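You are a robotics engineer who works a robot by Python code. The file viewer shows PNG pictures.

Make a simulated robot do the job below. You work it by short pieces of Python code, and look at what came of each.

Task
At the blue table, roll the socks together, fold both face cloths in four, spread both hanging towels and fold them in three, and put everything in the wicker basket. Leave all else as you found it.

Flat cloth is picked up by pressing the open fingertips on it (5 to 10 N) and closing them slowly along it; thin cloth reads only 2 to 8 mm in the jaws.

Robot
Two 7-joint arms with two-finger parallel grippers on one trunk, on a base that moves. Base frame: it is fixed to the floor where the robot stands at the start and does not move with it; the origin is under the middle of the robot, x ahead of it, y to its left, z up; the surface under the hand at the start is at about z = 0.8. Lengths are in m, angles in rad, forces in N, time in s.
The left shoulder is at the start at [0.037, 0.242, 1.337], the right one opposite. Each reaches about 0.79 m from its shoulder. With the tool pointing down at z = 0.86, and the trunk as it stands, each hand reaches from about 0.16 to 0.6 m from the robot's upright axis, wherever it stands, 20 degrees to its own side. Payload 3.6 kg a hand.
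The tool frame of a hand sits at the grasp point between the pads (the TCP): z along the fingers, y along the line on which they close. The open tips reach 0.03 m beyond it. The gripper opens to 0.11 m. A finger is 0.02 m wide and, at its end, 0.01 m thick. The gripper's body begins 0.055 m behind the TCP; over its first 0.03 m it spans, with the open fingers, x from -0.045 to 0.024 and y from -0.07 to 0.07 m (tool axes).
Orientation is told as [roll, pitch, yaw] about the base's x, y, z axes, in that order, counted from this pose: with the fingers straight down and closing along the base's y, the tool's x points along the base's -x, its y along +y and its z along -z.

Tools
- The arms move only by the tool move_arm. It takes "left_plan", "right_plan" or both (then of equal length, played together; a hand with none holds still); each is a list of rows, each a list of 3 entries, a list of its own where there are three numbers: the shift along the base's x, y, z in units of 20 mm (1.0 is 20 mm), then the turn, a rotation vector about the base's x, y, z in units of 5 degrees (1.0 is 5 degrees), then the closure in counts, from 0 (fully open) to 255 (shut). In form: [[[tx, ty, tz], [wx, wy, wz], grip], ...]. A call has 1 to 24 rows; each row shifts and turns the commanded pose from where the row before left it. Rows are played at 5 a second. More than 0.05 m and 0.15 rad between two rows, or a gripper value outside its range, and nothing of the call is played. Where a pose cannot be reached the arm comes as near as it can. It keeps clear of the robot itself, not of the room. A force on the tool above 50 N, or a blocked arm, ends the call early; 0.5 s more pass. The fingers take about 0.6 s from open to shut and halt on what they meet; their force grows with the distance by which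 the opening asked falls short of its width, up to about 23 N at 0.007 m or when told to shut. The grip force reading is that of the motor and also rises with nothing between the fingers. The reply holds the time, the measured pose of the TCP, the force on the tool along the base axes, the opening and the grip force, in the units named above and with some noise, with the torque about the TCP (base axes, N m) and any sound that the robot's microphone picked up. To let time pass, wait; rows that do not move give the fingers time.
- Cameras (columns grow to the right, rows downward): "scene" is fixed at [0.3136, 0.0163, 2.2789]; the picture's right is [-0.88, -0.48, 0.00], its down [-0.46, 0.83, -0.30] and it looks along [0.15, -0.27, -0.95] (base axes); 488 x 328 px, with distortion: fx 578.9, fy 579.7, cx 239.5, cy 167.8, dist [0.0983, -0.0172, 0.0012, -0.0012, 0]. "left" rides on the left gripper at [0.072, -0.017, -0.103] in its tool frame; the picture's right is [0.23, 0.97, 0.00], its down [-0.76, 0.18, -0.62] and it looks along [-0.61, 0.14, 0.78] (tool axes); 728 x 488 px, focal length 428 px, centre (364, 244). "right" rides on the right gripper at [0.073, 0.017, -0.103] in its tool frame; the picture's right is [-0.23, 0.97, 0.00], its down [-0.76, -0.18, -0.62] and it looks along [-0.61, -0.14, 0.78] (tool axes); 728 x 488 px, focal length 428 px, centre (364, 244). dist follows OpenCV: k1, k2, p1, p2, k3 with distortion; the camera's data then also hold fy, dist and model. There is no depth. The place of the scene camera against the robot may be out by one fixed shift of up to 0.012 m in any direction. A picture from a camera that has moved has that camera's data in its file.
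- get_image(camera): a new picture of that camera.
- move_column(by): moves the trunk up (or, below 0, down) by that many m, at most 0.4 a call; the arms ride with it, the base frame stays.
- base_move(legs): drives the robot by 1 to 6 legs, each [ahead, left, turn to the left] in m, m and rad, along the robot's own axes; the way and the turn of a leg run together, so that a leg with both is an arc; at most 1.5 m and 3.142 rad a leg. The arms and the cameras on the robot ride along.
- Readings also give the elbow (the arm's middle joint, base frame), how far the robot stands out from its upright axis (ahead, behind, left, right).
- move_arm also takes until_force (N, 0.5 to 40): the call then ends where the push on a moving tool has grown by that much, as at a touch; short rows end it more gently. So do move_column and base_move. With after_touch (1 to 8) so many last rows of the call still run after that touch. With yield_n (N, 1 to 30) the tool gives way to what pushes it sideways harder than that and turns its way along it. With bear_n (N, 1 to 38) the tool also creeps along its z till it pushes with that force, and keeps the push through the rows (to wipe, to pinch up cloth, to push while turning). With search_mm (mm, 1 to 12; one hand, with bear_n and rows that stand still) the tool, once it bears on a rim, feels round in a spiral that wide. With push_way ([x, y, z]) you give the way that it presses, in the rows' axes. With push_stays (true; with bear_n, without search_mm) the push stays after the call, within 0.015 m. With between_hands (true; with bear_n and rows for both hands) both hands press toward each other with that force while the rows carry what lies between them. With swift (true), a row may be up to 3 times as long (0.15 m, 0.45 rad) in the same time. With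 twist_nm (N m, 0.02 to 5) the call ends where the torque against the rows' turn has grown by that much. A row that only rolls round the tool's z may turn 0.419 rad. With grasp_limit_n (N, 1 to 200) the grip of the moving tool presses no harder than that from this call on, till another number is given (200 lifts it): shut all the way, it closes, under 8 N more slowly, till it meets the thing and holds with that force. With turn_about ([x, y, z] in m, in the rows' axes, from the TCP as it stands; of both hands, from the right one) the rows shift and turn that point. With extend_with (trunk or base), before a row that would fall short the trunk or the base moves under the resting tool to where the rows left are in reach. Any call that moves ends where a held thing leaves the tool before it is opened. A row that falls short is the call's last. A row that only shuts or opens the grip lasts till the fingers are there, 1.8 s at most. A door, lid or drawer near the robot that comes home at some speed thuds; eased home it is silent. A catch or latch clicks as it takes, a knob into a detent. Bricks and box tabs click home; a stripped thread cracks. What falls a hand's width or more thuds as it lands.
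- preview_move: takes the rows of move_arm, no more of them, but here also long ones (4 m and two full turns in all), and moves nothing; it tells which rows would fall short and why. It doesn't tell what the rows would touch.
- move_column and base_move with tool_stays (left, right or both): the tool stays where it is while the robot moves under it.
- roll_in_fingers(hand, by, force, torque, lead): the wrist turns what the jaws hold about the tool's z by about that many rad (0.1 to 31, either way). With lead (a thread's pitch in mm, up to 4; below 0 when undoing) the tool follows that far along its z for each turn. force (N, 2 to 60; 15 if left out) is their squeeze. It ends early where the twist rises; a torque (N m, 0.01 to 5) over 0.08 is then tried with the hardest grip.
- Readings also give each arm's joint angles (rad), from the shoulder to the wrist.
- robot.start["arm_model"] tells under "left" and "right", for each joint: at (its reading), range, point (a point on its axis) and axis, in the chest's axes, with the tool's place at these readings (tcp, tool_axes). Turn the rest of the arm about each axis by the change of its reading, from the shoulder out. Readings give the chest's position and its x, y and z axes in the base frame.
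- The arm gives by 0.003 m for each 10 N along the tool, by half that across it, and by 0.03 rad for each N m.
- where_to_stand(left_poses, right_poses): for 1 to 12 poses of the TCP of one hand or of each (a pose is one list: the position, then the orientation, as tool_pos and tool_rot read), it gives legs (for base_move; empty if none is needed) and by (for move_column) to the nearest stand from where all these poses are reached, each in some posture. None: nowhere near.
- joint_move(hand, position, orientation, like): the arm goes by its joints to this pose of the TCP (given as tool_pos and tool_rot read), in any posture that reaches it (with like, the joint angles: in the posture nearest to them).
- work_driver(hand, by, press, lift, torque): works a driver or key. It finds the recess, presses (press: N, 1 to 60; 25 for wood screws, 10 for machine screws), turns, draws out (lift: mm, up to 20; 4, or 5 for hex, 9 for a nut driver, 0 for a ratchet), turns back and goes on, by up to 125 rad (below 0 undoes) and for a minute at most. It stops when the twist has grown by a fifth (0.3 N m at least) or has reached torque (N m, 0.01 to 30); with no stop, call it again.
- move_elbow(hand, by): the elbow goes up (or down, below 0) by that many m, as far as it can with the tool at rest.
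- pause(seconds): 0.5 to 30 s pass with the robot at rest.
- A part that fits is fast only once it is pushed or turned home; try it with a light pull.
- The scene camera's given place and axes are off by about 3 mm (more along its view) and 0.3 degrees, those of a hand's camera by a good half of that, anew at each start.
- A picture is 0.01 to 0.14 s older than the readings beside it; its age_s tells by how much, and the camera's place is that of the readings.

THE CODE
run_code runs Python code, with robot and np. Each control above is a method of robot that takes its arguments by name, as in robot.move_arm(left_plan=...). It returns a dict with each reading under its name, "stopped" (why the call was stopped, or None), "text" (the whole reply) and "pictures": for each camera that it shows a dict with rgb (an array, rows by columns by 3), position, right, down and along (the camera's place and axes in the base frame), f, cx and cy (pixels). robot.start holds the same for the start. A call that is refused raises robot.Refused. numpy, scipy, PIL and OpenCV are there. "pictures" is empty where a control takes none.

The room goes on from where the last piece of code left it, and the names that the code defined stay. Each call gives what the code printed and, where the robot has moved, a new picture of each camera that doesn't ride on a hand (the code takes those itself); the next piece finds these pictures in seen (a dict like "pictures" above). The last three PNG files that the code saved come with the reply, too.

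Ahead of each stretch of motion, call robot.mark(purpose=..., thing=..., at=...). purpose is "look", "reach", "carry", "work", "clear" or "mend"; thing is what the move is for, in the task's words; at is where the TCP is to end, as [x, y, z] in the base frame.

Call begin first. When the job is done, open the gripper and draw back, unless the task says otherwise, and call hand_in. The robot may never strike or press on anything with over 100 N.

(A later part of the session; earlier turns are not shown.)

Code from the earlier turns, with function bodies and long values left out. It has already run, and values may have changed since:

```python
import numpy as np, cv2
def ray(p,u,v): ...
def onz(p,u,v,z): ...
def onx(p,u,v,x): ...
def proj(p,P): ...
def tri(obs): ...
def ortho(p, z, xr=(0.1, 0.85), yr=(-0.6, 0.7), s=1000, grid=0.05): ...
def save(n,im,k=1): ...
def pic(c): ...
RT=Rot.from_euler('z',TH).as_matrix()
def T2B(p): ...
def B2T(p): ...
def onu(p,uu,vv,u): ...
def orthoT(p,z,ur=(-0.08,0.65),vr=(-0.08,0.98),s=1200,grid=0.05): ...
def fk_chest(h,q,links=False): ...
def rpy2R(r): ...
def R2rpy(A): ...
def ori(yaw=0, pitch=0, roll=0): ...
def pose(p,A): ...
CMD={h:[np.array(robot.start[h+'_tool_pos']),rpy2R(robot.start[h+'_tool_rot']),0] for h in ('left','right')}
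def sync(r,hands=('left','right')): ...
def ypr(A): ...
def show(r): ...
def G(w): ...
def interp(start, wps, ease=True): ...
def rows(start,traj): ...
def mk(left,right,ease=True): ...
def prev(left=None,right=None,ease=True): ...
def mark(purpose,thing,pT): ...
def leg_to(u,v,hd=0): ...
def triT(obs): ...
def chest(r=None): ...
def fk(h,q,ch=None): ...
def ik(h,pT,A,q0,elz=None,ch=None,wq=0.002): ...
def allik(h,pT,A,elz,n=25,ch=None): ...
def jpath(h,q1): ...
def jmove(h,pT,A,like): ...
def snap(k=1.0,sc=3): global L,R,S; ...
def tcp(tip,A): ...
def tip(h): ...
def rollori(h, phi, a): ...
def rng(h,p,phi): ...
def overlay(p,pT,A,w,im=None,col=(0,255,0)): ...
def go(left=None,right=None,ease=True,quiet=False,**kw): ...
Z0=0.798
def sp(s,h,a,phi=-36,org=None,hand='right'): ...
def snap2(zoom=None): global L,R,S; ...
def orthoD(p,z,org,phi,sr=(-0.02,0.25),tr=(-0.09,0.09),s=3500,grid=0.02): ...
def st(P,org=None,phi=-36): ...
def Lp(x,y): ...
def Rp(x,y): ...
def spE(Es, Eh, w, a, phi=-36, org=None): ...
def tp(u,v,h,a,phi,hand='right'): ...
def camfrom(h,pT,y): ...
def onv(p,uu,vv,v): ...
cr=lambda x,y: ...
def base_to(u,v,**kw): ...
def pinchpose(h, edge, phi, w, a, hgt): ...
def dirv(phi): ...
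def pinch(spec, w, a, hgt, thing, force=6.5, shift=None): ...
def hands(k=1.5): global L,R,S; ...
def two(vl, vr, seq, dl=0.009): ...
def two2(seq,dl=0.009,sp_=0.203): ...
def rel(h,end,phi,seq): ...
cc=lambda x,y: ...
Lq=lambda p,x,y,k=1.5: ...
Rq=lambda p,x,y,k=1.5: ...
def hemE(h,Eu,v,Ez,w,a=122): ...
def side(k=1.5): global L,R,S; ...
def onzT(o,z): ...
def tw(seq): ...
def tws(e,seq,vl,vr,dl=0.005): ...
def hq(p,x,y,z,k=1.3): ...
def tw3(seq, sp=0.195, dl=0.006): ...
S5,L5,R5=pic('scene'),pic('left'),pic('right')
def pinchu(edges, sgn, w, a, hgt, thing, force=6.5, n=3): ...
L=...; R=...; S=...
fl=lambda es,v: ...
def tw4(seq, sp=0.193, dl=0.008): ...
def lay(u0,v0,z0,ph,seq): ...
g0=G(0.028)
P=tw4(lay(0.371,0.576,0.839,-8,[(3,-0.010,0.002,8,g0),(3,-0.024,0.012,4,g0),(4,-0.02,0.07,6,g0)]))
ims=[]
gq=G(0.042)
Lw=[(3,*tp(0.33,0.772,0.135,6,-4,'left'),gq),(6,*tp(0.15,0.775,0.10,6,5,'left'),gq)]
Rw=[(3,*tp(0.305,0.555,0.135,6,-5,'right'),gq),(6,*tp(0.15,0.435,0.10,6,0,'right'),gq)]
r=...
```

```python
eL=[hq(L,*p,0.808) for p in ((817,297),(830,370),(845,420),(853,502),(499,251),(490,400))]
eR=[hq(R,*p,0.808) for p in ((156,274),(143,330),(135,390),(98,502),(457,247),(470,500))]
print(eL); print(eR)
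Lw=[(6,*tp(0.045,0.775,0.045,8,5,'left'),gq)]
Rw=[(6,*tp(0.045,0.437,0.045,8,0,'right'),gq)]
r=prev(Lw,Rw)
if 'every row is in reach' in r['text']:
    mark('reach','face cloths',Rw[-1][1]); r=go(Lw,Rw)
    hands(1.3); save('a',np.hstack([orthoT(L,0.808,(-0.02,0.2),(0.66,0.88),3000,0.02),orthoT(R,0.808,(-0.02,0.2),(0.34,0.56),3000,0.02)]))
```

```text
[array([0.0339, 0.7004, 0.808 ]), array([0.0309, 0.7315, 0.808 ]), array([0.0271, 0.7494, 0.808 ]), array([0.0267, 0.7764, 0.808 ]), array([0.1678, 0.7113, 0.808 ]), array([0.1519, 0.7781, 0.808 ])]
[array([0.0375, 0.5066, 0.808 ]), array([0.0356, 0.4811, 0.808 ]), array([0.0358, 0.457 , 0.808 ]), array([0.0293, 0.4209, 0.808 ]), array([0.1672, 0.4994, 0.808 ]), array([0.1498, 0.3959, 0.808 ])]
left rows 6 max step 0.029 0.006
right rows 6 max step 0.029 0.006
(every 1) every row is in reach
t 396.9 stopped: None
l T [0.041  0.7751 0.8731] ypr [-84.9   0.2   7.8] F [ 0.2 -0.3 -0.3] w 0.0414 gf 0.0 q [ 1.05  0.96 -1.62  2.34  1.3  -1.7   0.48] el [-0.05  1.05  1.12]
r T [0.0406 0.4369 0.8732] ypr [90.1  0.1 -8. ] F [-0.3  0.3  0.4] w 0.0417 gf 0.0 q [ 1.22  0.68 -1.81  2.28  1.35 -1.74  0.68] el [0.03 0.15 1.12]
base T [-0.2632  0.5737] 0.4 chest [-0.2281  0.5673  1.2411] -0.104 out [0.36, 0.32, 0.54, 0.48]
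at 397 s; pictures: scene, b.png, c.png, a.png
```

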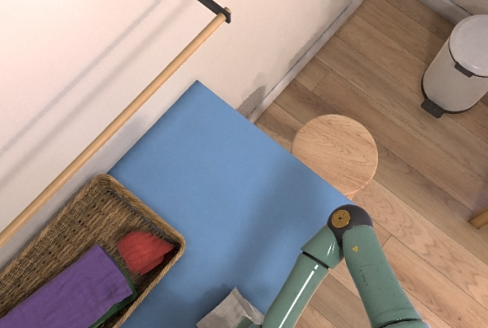

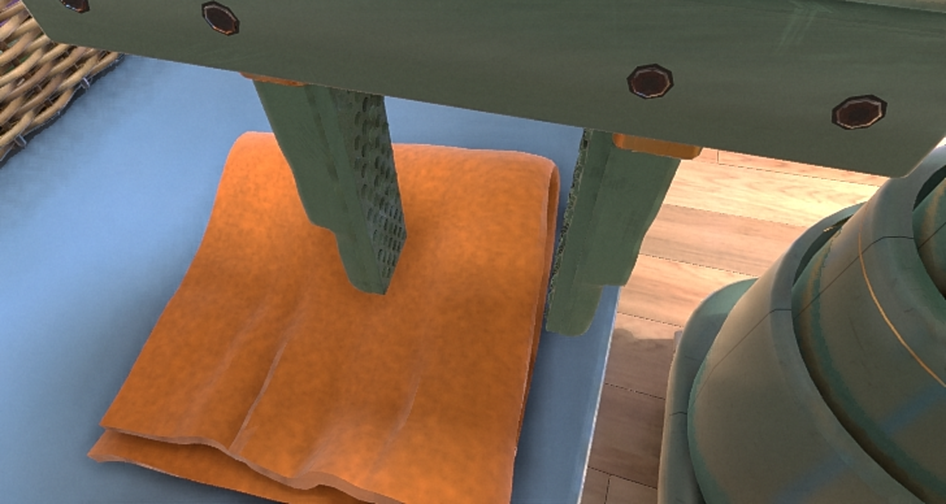

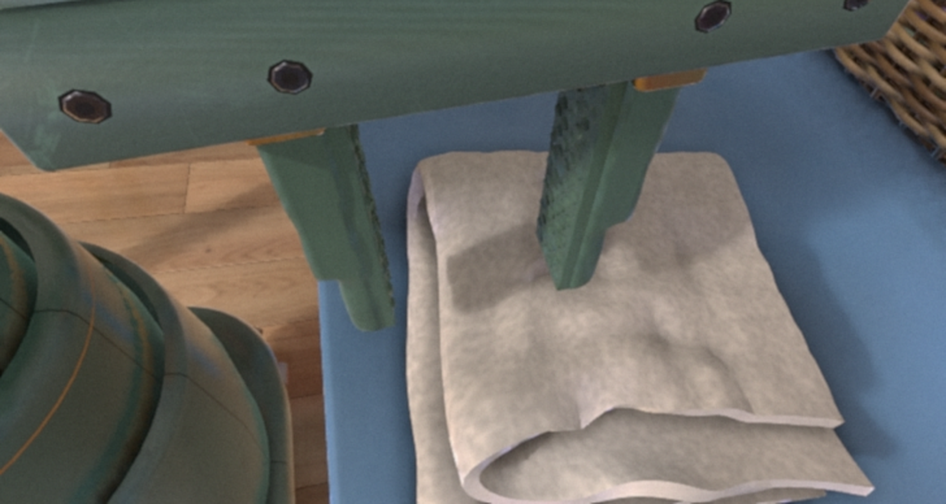

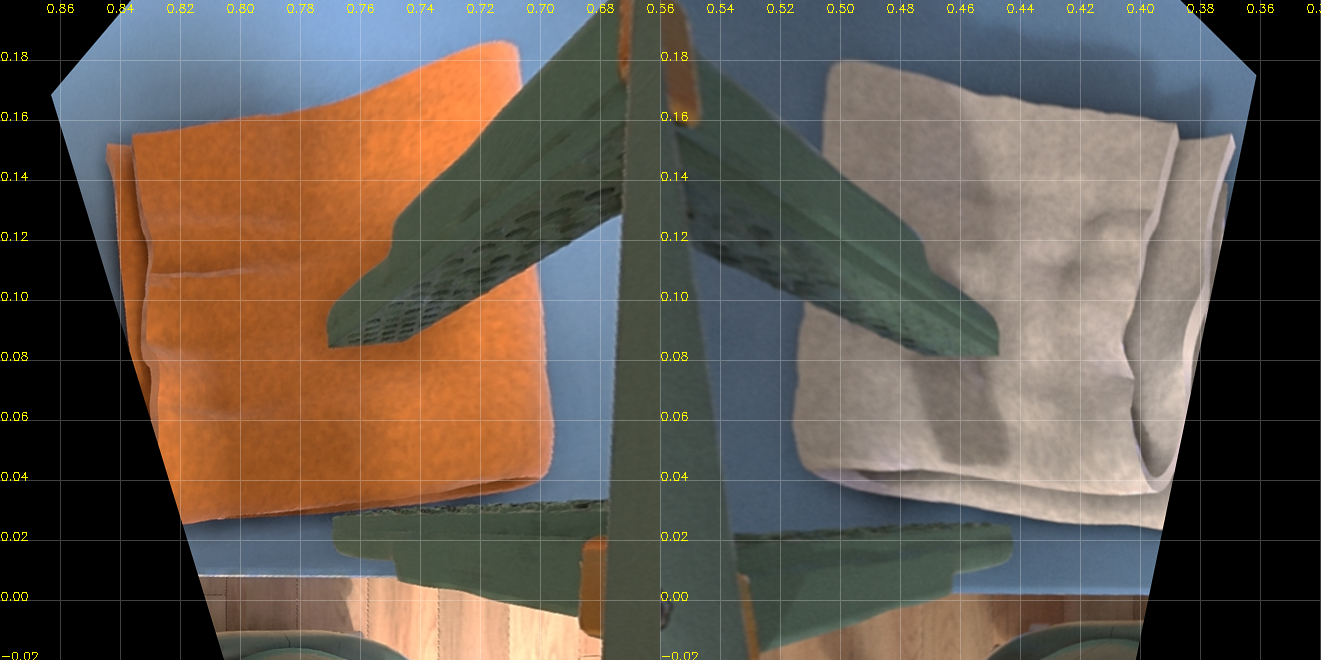

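```python
def pinchg(spec,a,hgt,thing,force=6.5,n=3):
    P={}
    for h,(e,ph,w) in spec.items():
        A=rollori(h,ph,a); P[h]=(tcp(np.array([e[0],e[1],Z0+hgt])+dirv(ph)*(w/2-0.003),A),A,G(w))
    r=prev(**{h:[(n,*P[h])] for h in P}); assert 'every row is in reach' in r['text']
    mark('reach',thing,list(P.values())[0][0])
    go(**{h:[(n,*P[h])] for h in P},quiet=True)
    return go(**{h:[(2,None,None,None),(5,B2T(CMD[h][0])+(w/2-0.006)*dirv(ph),None,G(0.012)),(1,B2T(CMD[h][0])+(w/2-0.005)*dirv(ph),None,255),(3,None,None,255)] for h,(e,ph,w) in spec.items()},ease=False,bear_n=force)
r=pinchg({'right':((0.029,0.441),-5,0.046),'left':((0.030,0.765),6,0.041)},11,0.009,'face cloths')
print(tip('left'),tip('right')); hands(1.3)
```

```text
left rows 3 max step 0.018 0.018
right rows 3 max step 0.018 0.034
(every 1) every row is in reach
t 400.4 stopped: None
l T [0.0564 0.7671 0.8381] ypr [-84.    0.5  10.9] F [-2.6 -0.4  8. ] w 0.0101 gf 22.3 q [ 0.98  0.9  -1.63  2.22  1.14 -1.63  0.46] el [-0.05  1.04  1.1 ]
r T [0.0583 0.4383 0.8381] ypr [ 85.2   0.4 -11. ] F [-2.6 -0.1  6.8] w 0.0132 gf 22.2 q [ 1.15  0.65 -1.82  2.16  1.21 -1.68  0.7 ] el [0.02 0.16 1.1 ]
base T [-0.2633  0.5736] 0.4 chest [-0.2296  0.5671  1.2412] -0.102 out [0.37, 0.32, 0.53, 0.48]
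[0.0621 0.7675 0.8086] [0.064  0.4381 0.8087]
at 400 s; pictures: scene, b.png, c.png
```

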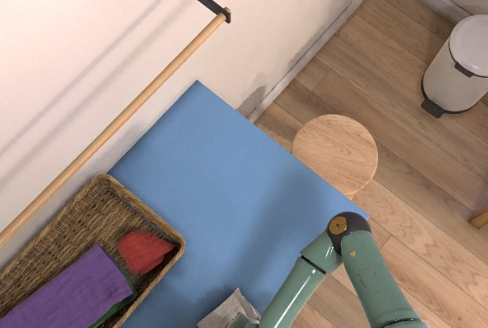

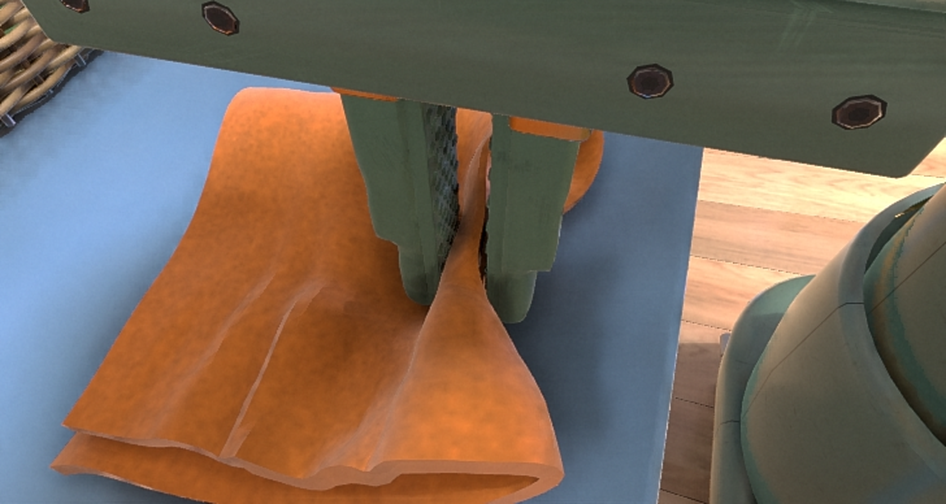

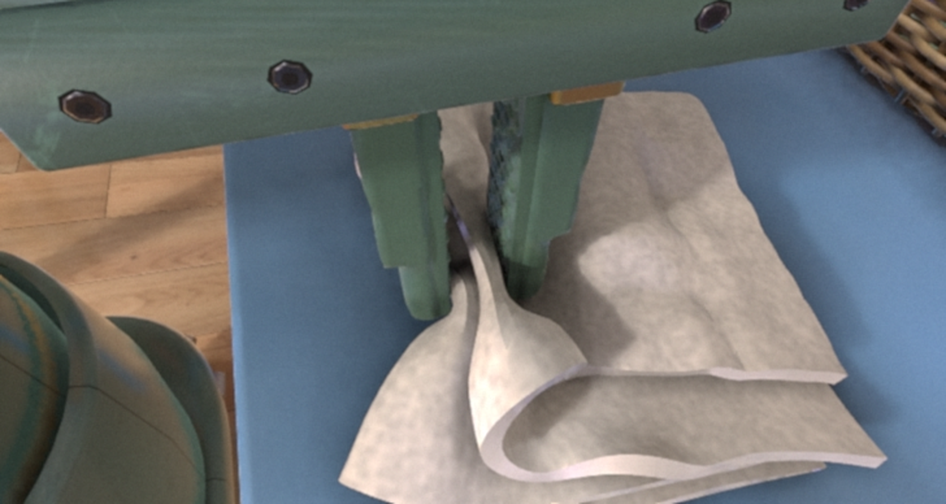

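```python
Lw=[(4,*tp(0.078,0.769,0.062,14,6,'left'),255)]
Rw=[(4,*tp(0.08,0.437,0.062,14,-5,'right'),255)]
mark('carry','face cloths',Rw[-1][1]); r=go(Lw,Rw)
hands(1.3)
```

```text
t 402.0 stopped: None
l T [0.0716 0.7692 0.8866] ypr [-83.9  -0.4  13.7] F [ 0.  -0.6 -0.8] w 0.0101 gf 21.9 q [ 1.08  0.92 -1.59  2.32  1.27 -1.76  0.54] el [-0.04  1.04  1.12]
r T [0.0751 0.4382 0.8875] ypr [ 84.7   0.1 -13.7] F [-0.5  0.2  0.1] w 0.0123 gf 20.6 q [ 1.25  0.66 -1.78  2.25  1.34 -1.79  0.77] el [0.03 0.16 1.13]
base T [-0.2633  0.5736] 0.4 chest [-0.2281  0.5672  1.2407] -0.104 out [0.38, 0.32, 0.53, 0.48]
at 402 s; pictures: scene, b.png, c.png
```

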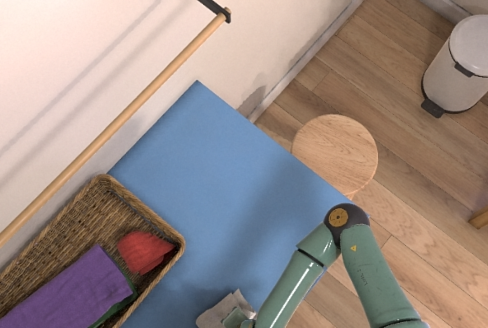

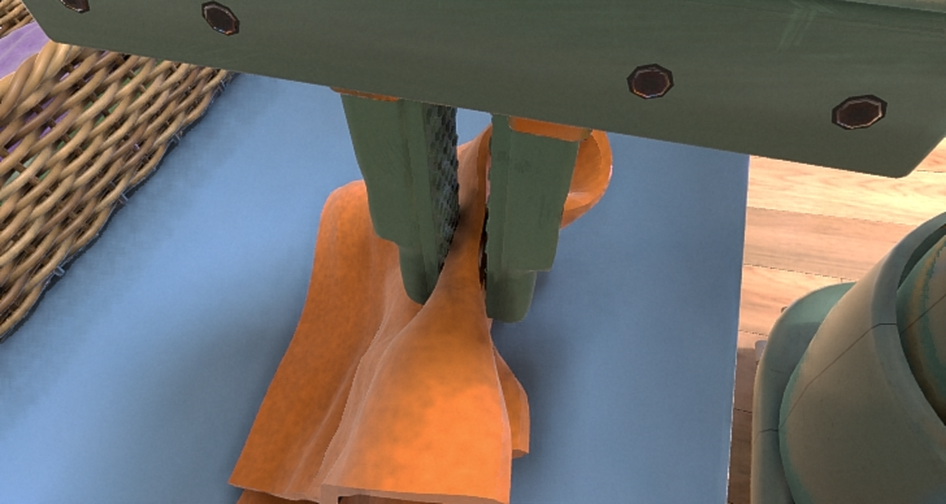

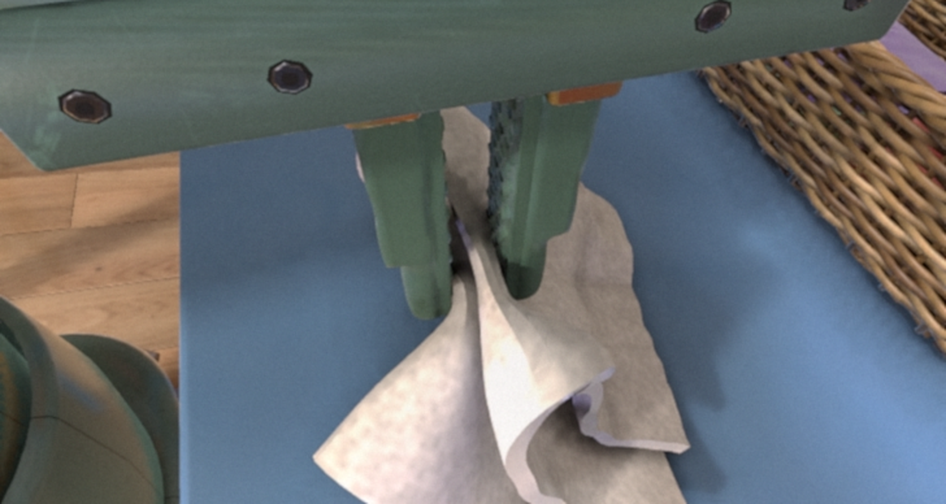

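```python
for z in (0.803,0.82,0.835,0.85): print(z,hq(L,528,455,z),hq(L,528,410,z),hq(L,497,345,z),hq(L,510,500,z),hq(L,610,160,z))
save('b',L['rgb'][::-1,::-1][160:488,230:520].copy(),3.5)
```

```text
0.803 [0.0644 0.7978 0.803 ] [0.0681 0.7849 0.803 ] [0.0847 0.7662 0.803 ] [0.0662 0.8111 0.803 ] [0.0622 0.6752 0.803 ]
0.82 [0.0606 0.8015 0.82  ] [0.0639 0.7898 0.82  ] [0.0789 0.7729 0.82  ] [0.0622 0.8135 0.82  ] [0.0586 0.6904 0.82  ]
0.835 [0.0572 0.8047 0.835 ] [0.0602 0.7941 0.835 ] [0.0738 0.7787 0.835 ] [0.0587 0.8156 0.835 ] [0.0554 0.7038 0.835 ]
0.85 [0.0538 0.8079 0.85  ] [0.0565 0.7984 0.85  ] [0.0687 0.7846 0.85  ] [0.0551 0.8177 0.85  ] [0.0522 0.7173 0.85  ]
at 402 s; pictures: b.png
```

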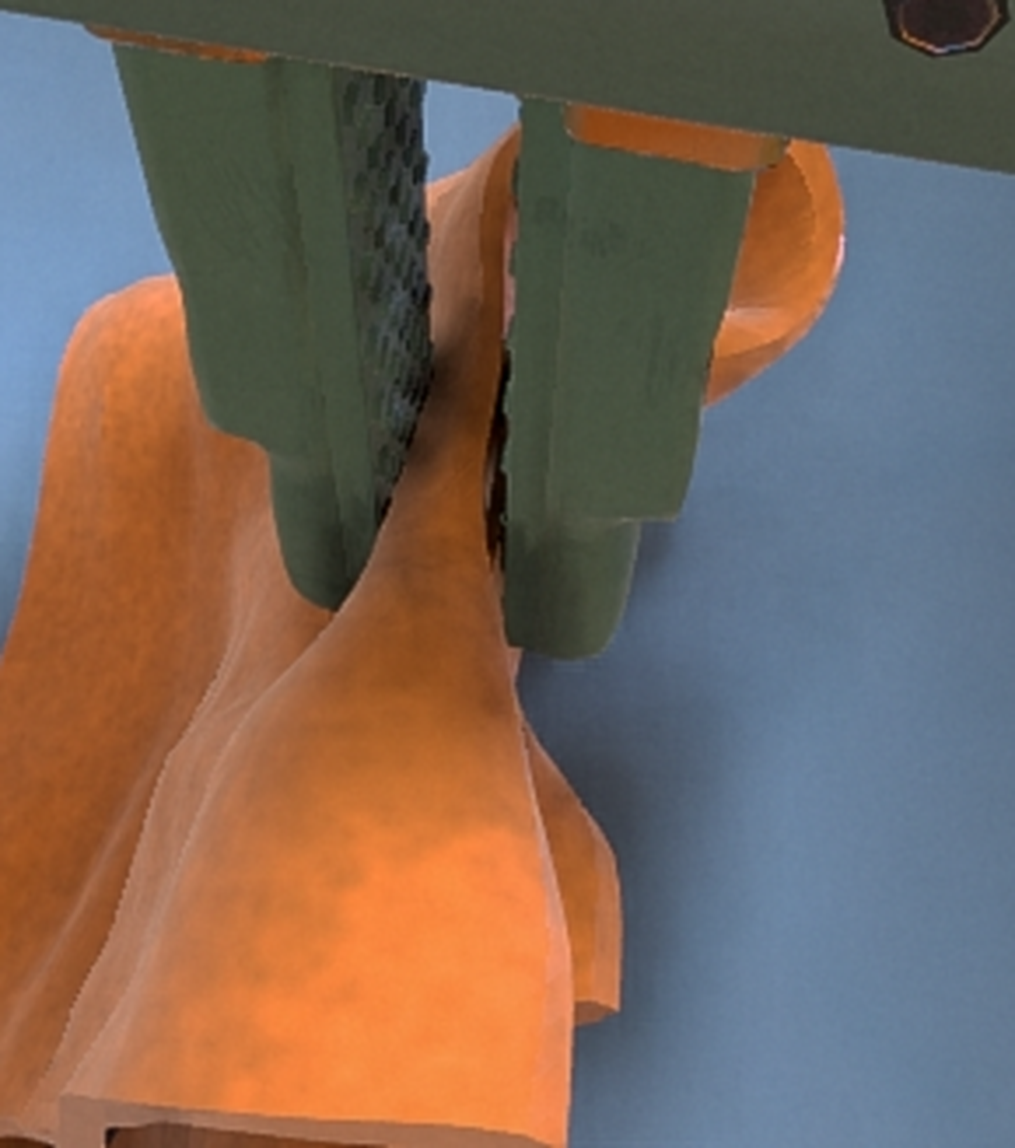

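```python
Lw=[(4,*tp(0.125,0.772,0.135,20,3,'left'),255),(4,*tp(0.20,0.77,0.205,30,-3,'left'),255),(4,*tp(0.29,0.772,0.225,40,-10,'left'),255)]
Rw=[(4,*tp(0.125,0.445,0.135,20,-6,'right'),255),(4,*tp(0.19,0.50,0.205,30,-8,'right'),255),(4,*tp(0.265,0.585,0.225,40,-10,'right'),255)]
r=prev(Lw,Rw)
if 'every row is in reach' in r['text']:
    mark('carry','face cloths',Rw[-1][1]); r=go(Lw,Rw)
    r=robot.move_column(by=-0.122,tool_stays='both'); sync(r); show(r)
    snap(1.0,2)
```

```text
left rows 12 max step 0.029 0.053
right rows 12 max step 0.037 0.044
(every 1) every row is in reach
t 404.9 stopped: None
l T [0.271  0.7754 1.0458] ypr [-99.7  -0.3  40.1] F [-0.1 -1.5 -1. ] w 0.0098 gf 21.6 q [ 1.31  0.9  -1.29  2.04  1.23 -1.49 -0.15] el [-0.01  1.04  1.17]
r T [0.2448 0.5882 1.0451] ypr [ 79.9   0.3 -40.1] F [-0.5  0.1  0.1] w 0.0118 gf 19.4 q [ 1.61  0.11 -1.66  1.71  1.48 -2.01  0.89] el [0.11 0.32 1.22]
base T [-0.2633  0.5736] 0.4 chest [-0.228   0.5674  1.2407] -0.104 out [0.57, 0.32, 0.54, 0.31]
t 407.3 stopped: None
l T [0.2705 0.7755 1.0465] ypr [-99.7  -0.2  40.1] F [ 0.1 -1.2 -1.3] w 0.0098 gf 21.3 q [ 1.69  0.94 -1.19  2.18  1.66 -1.8   0.  ] el [0.03 1.05 1.11]
r T [0.2455 0.5888 1.0461] ypr [ 79.8   0.4 -40.1] F [-0.4  0.1 -0.1] w 0.0118 gf 19.0 q [ 1.99  0.12 -1.53  1.82  1.91 -2.23  1.04] el [0.14 0.32 1.18]
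base T [-0.2632  0.5737] 0.4 chest [-0.1885  0.5677  1.1206] -0.214 out [0.57, 0.32, 0.55, 0.31]
at 408 s; pictures: scene, a.png, b.png, c.png
```

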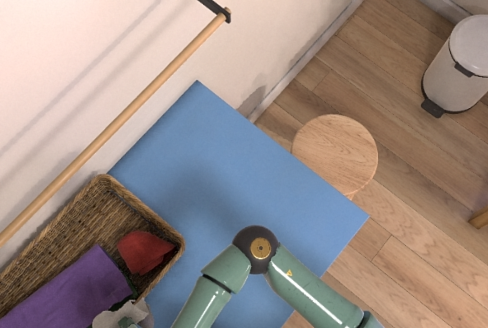

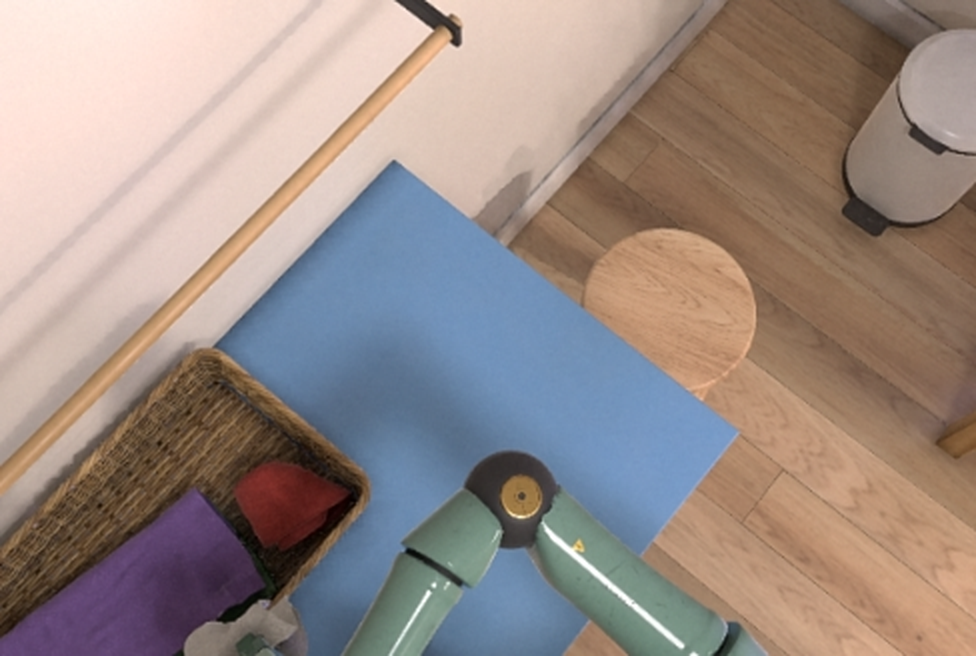

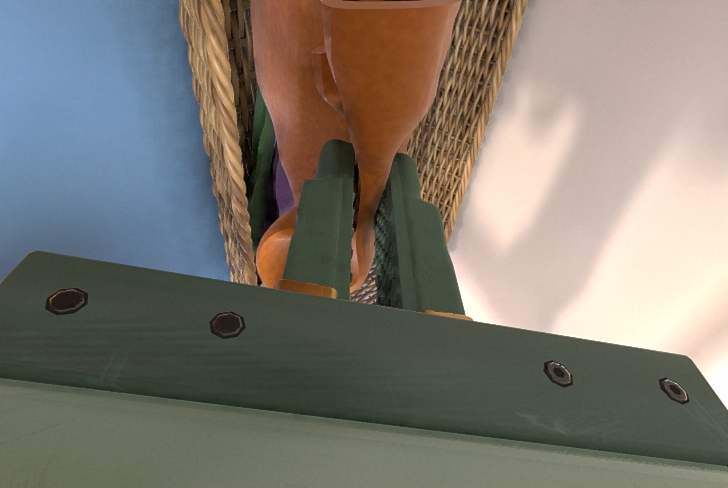

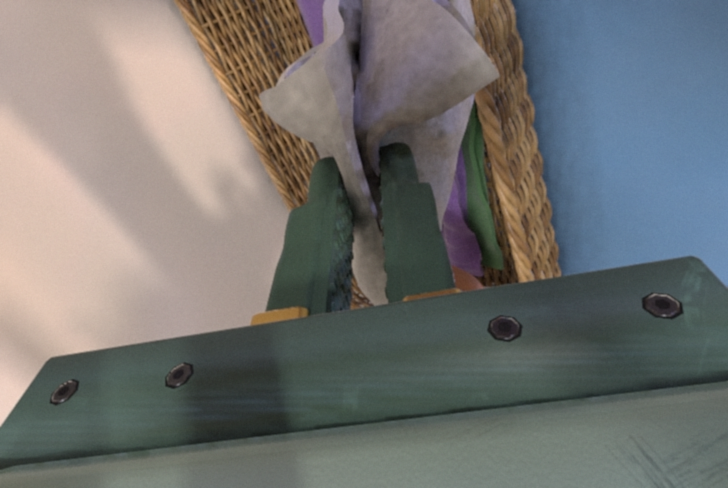

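```python
def lay1(h,u0,v0,z0,ph,seq):
    d=dirv(ph); return [(n,*tp(u0+s*d[0],v0+s*d[1],z0+dz-Z0,a,ph,h),g) for n,s,dz,a,g in seq]
seq=[(4,0.0,0.155,46,255),(4,0.095,0.108,50,255),(2,0.095,0.090,48,255),(2,0.064,0.072,42,255),(3,0.033,0.043,33,255),(3,0.010,0.014,25,255),(2,0,0,21,255)]
Wt=(0.392,0.601,0.850,-10); Ot=(0.427,0.755,0.850,-10)
Lw=lay1('left',*Ot,seq); Rw=lay1('right',*Wt,seq)
r=prev(Lw,Rw)
save('b',L['rgb'][0:320,200:520].copy(),3); save('c',R['rgb'][0:320,220:540].copy(),3)
```

```text
left rows 20 max step 0.046 0.052
right rows 20 max step 0.042 0.052
(every 1) every row is in reach
at 408 s; pictures: scene, b.png, c.png
```

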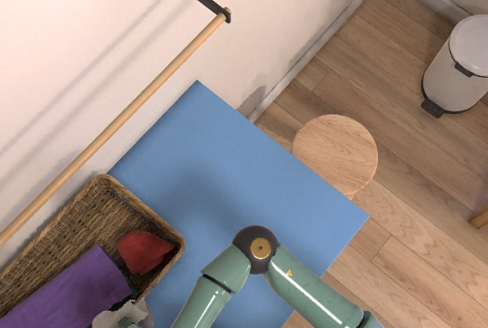

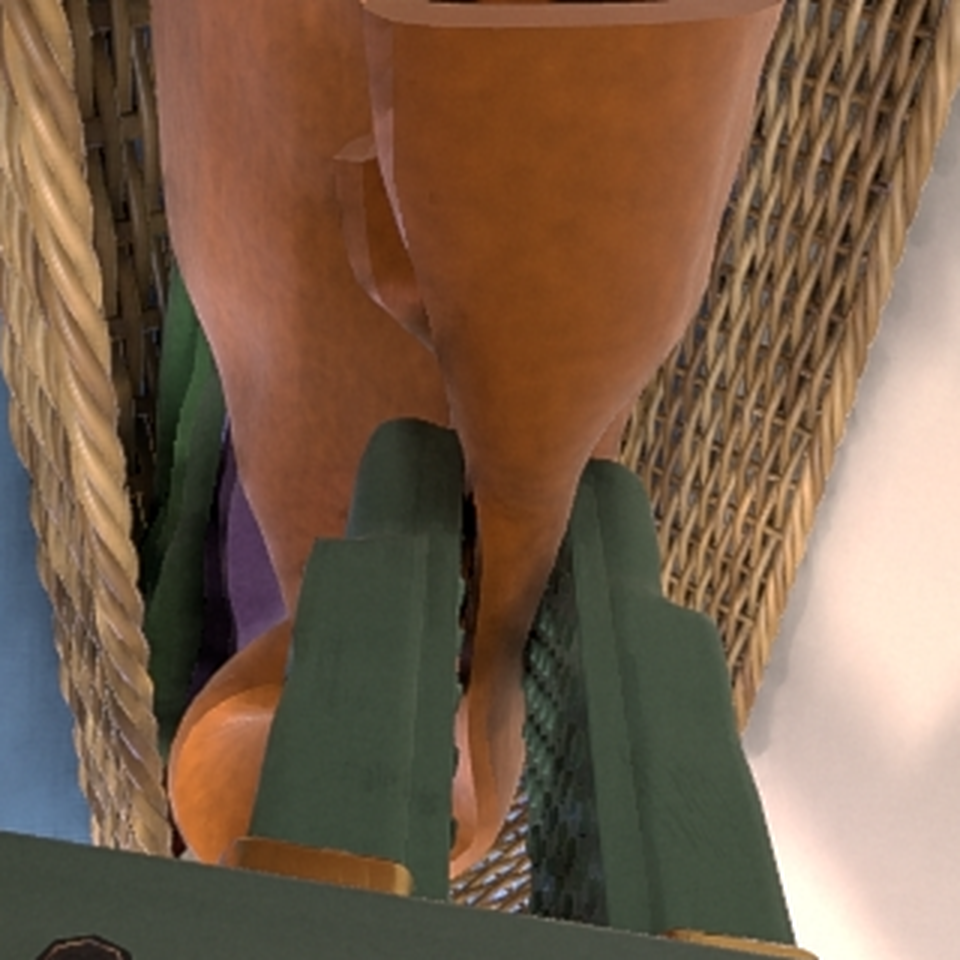

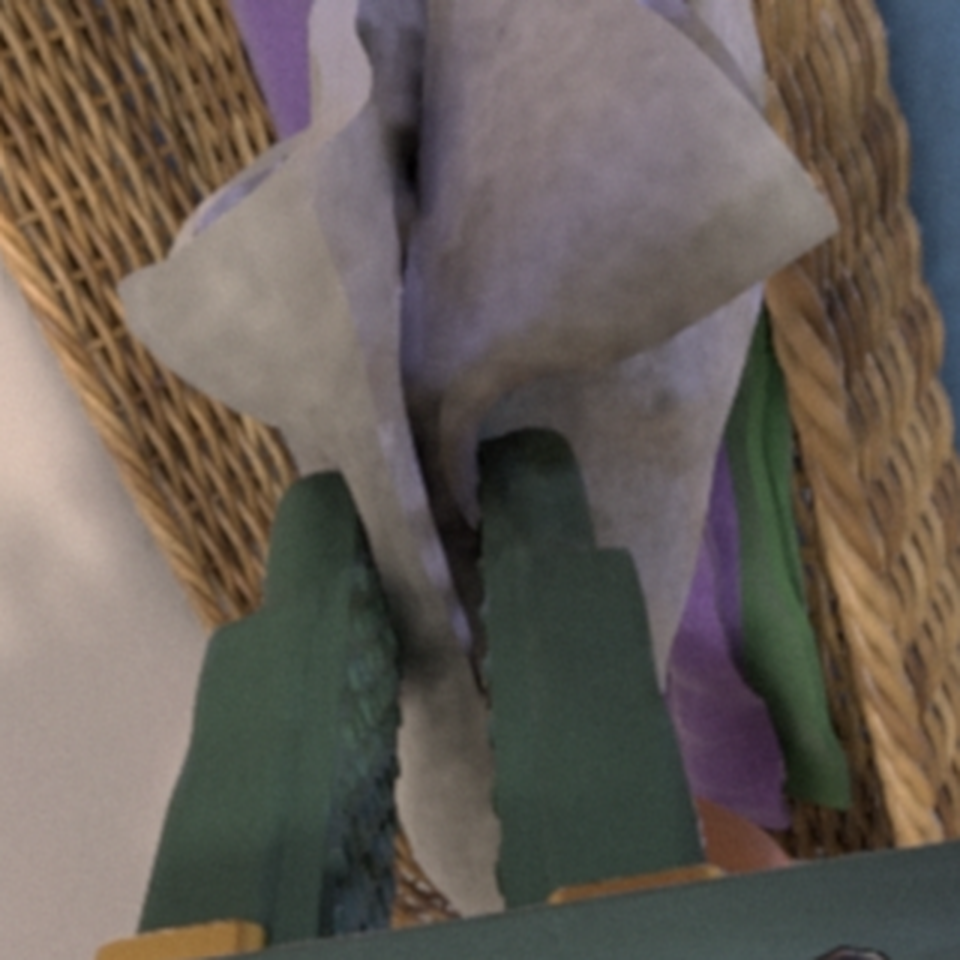

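```python
seq=[(5,0.0,0.155,46,255),(4,0.095,0.108,50,255),(2,0.095,0.090,48,255),(2,0.064,0.072,42,255),(3,0.031,0.044,32,255),(3,0.008,0.020,23,255),(2,0.002,0.008,19,255)]
Lw=lay1('left',*Ot,seq); Rw=lay1('right',*Wt,seq)
r=prev(Lw,Rw)
if 'every row is in reach' in r['text']:
    mark('carry','face cloths',Rw[-1][1]); r=go(Lw,Rw)
    hands(1.3); save('a',orthoT(S,0.84,(0.27,0.62),(0.35,0.92),1600))
```

```text
left rows 21 max step 0.036 0.058
right rows 21 max step 0.034 0.058
(every 1) every row is in reach
t 412.3 stopped: None
l T [0.4202 0.7557 0.8862] ypr [-99.9  -0.1  19. ] F [ 0.5 -0.8 -0.6] w 0.0087 gf 18.6 q [ 1.53  0.44 -1.25  1.17  1.61 -1.64 -0.58] el [0.11 0.92 1.05]
r T [0.385  0.6021 0.8856] ypr [ 80.   -0.1 -18.8] F [-0.1  0.3  0.7] w 0.0115 gf 18.5 q [ 1.61 -0.12 -1.38  0.85  1.55 -1.77  0.12] el [0.14 0.39 1.06]
base T [-0.2632  0.5737] 0.4 chest [-0.1875  0.5676  1.1182] -0.216 out [0.73, 0.32, 0.43, 0.3]
at 413 s; pictures: scene, b.png, c.png, a.png
```

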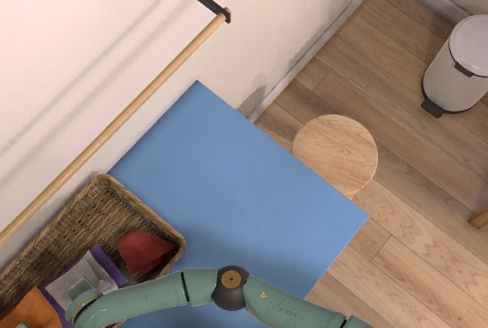

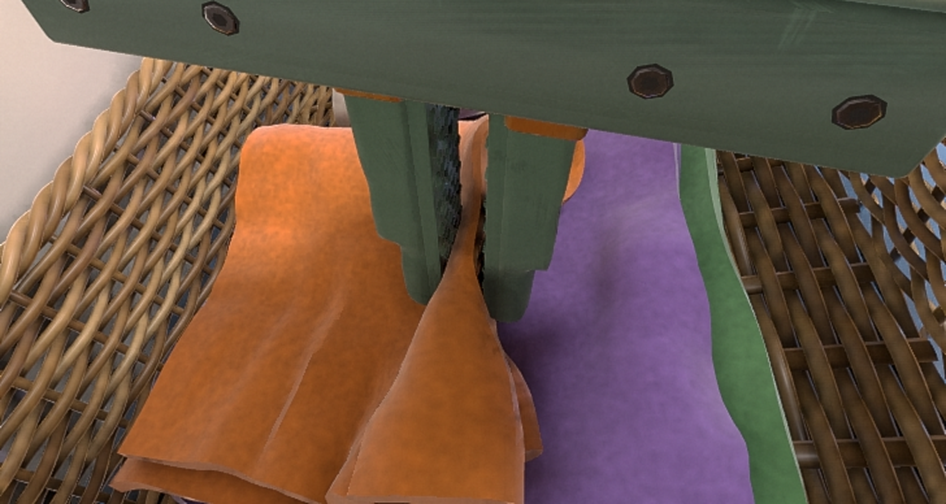

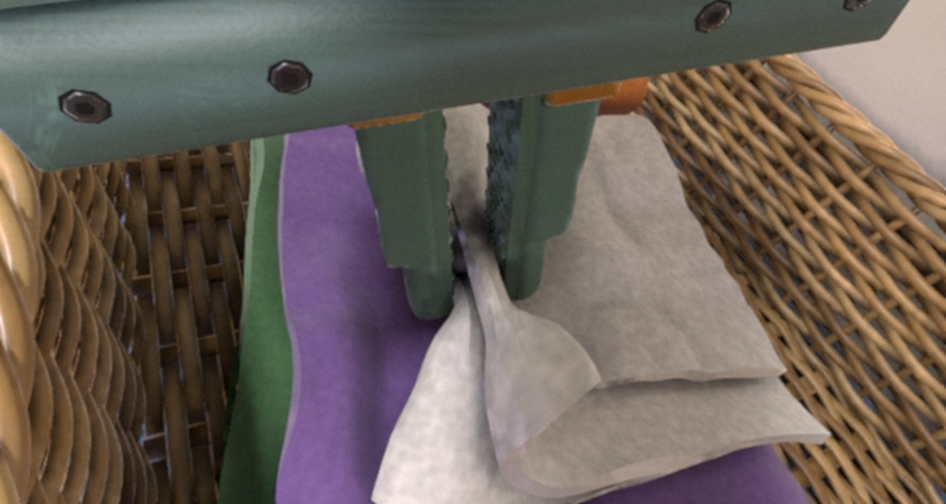

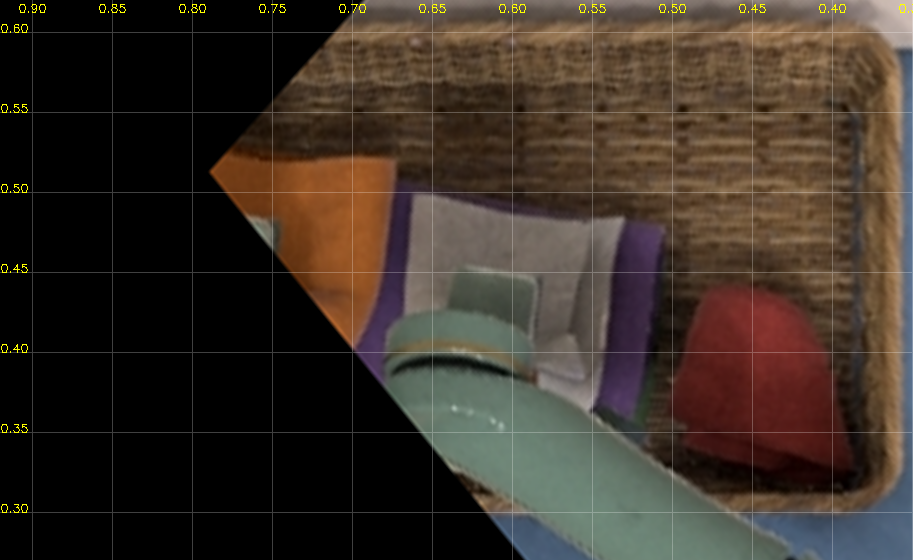

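```python
g0=G(0.036)
seq=[(3,-0.011,0.008,17,g0),(3,-0.028,0.018,11,g0),(4,-0.03,0.075,12,g0)]
Lw=lay1('left',*Ot,seq); Rw=lay1('right',*Wt,seq)
r=prev(Lw,Rw)
if 'every row is in reach' in r['text']:
    mark('clear','face cloths',Rw[-1][1]); r=go(Lw,Rw)
    hands(1.3); save('a',orthoT(S,0.84,(0.27,0.62),(0.35,0.92),1600))
```

```text
left rows 10 max step 0.019 0.035
right rows 10 max step 0.019 0.035
(every 1) every row is in reach
t 417.1 stopped: None
l T [0.3921 0.761  0.9534] ypr [-99.9   0.1  11.7] F [ 0.  -0.6 -0.4] w 0.0358 gf 0.1 q [ 1.66  0.47 -1.25  1.22  1.91 -1.95 -0.42] el [0.12 0.93 1.09]
r T [0.3564 0.6072 0.9539] ypr [ 80.1  -0.3 -12. ] F [0.  0.5 0.2] w 0.0356 gf 0.1 q [ 1.71 -0.11 -1.3   0.92  1.83 -2.05  0.26] el [0.14 0.39 1.1 ]
base T [-0.2632  0.5737] 0.4 chest [-0.1874  0.5677  1.1181] -0.216 out [0.71, 0.32, 0.43, 0.3]
at 417 s; pictures: scene, b.png, c.png, a.png
```

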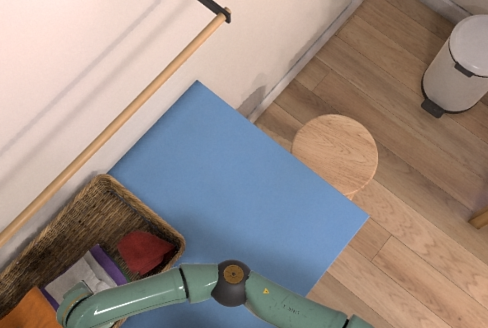

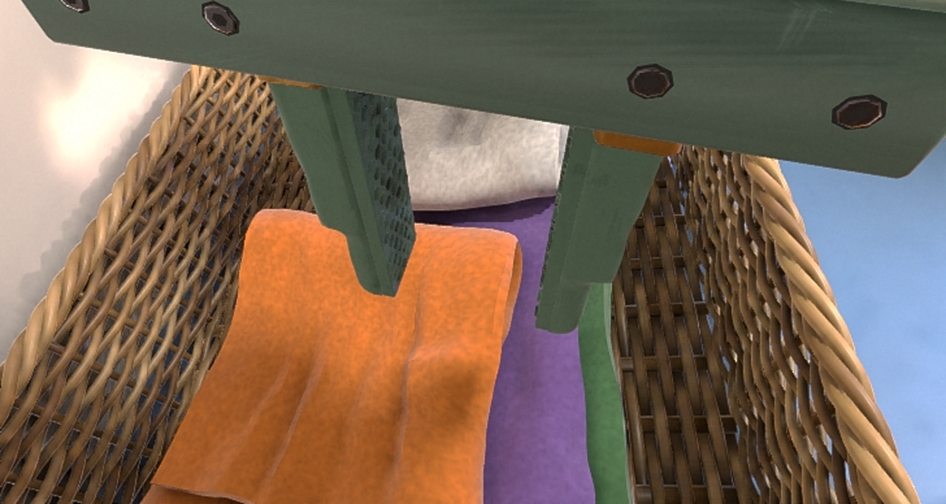

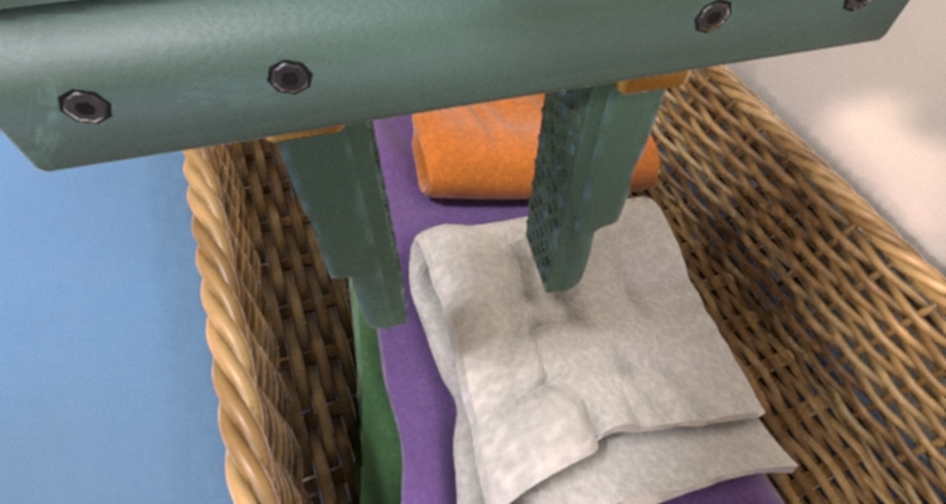

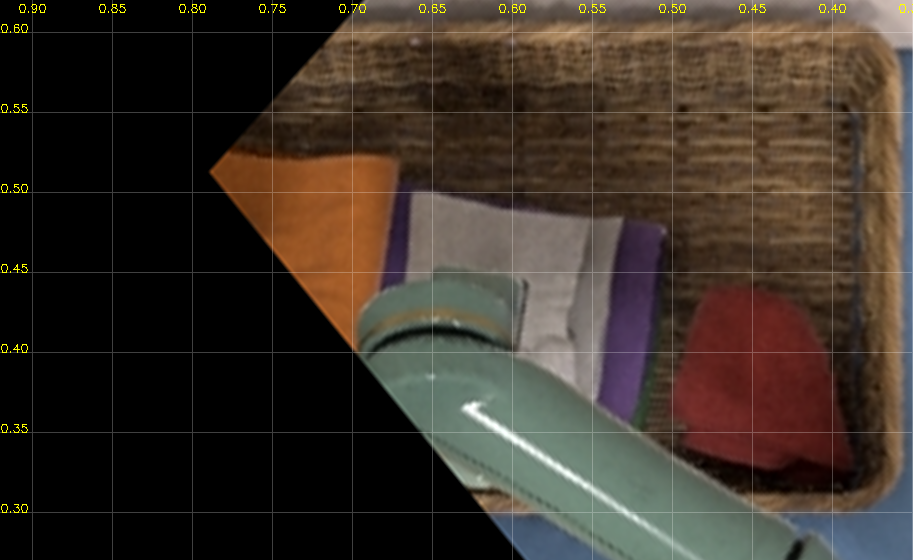

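```python
Lw=[(6,*tp(0.335,0.835,0.15,30,-5,'left'),0)]
Rw=[(6,*tp(0.31,0.505,0.15,30,-5,'right'),0)]
r=prev(Lw,Rw)
if 'every row is in reach' in r['text']:
    mark('clear','wicker basket',Rw[-1][1]); r=go(Lw,Rw)
    hands(1.8); save('a',orthoT(S,0.84,(0.27,0.62),(0.35,0.92),2000))
```

```text
left rows 6 max step 0.025 0.054
right rows 6 max step 0.029 0.054
(every 1) every row is in reach
t 418.7 stopped: None
l T [0.321  0.8354 0.9725] ypr [-94.9   0.2  29.7] F [ 0.1 -1.  -0.7] w 0.1098 gf 0.0 q [ 1.54  0.94 -1.17  1.89  1.65 -1.73 -0.24] el [0.03 1.05 1.07]
r T [0.2954 0.5053 0.9735] ypr [ 85.   -0.1 -29.9] F [0.1 0.1 0. ] w 0.1098 gf 0.1 q [ 1.7   0.39 -1.38  1.83  1.71 -2.09  0.58] el [0.13 0.24 1.09]
base T [-0.2632  0.5737] 0.4 chest [-0.1873  0.5676  1.1181] -0.217 out [0.66, 0.32, 0.55, 0.4]
at 419 s; pictures: scene, b.png, c.png, a.png
```

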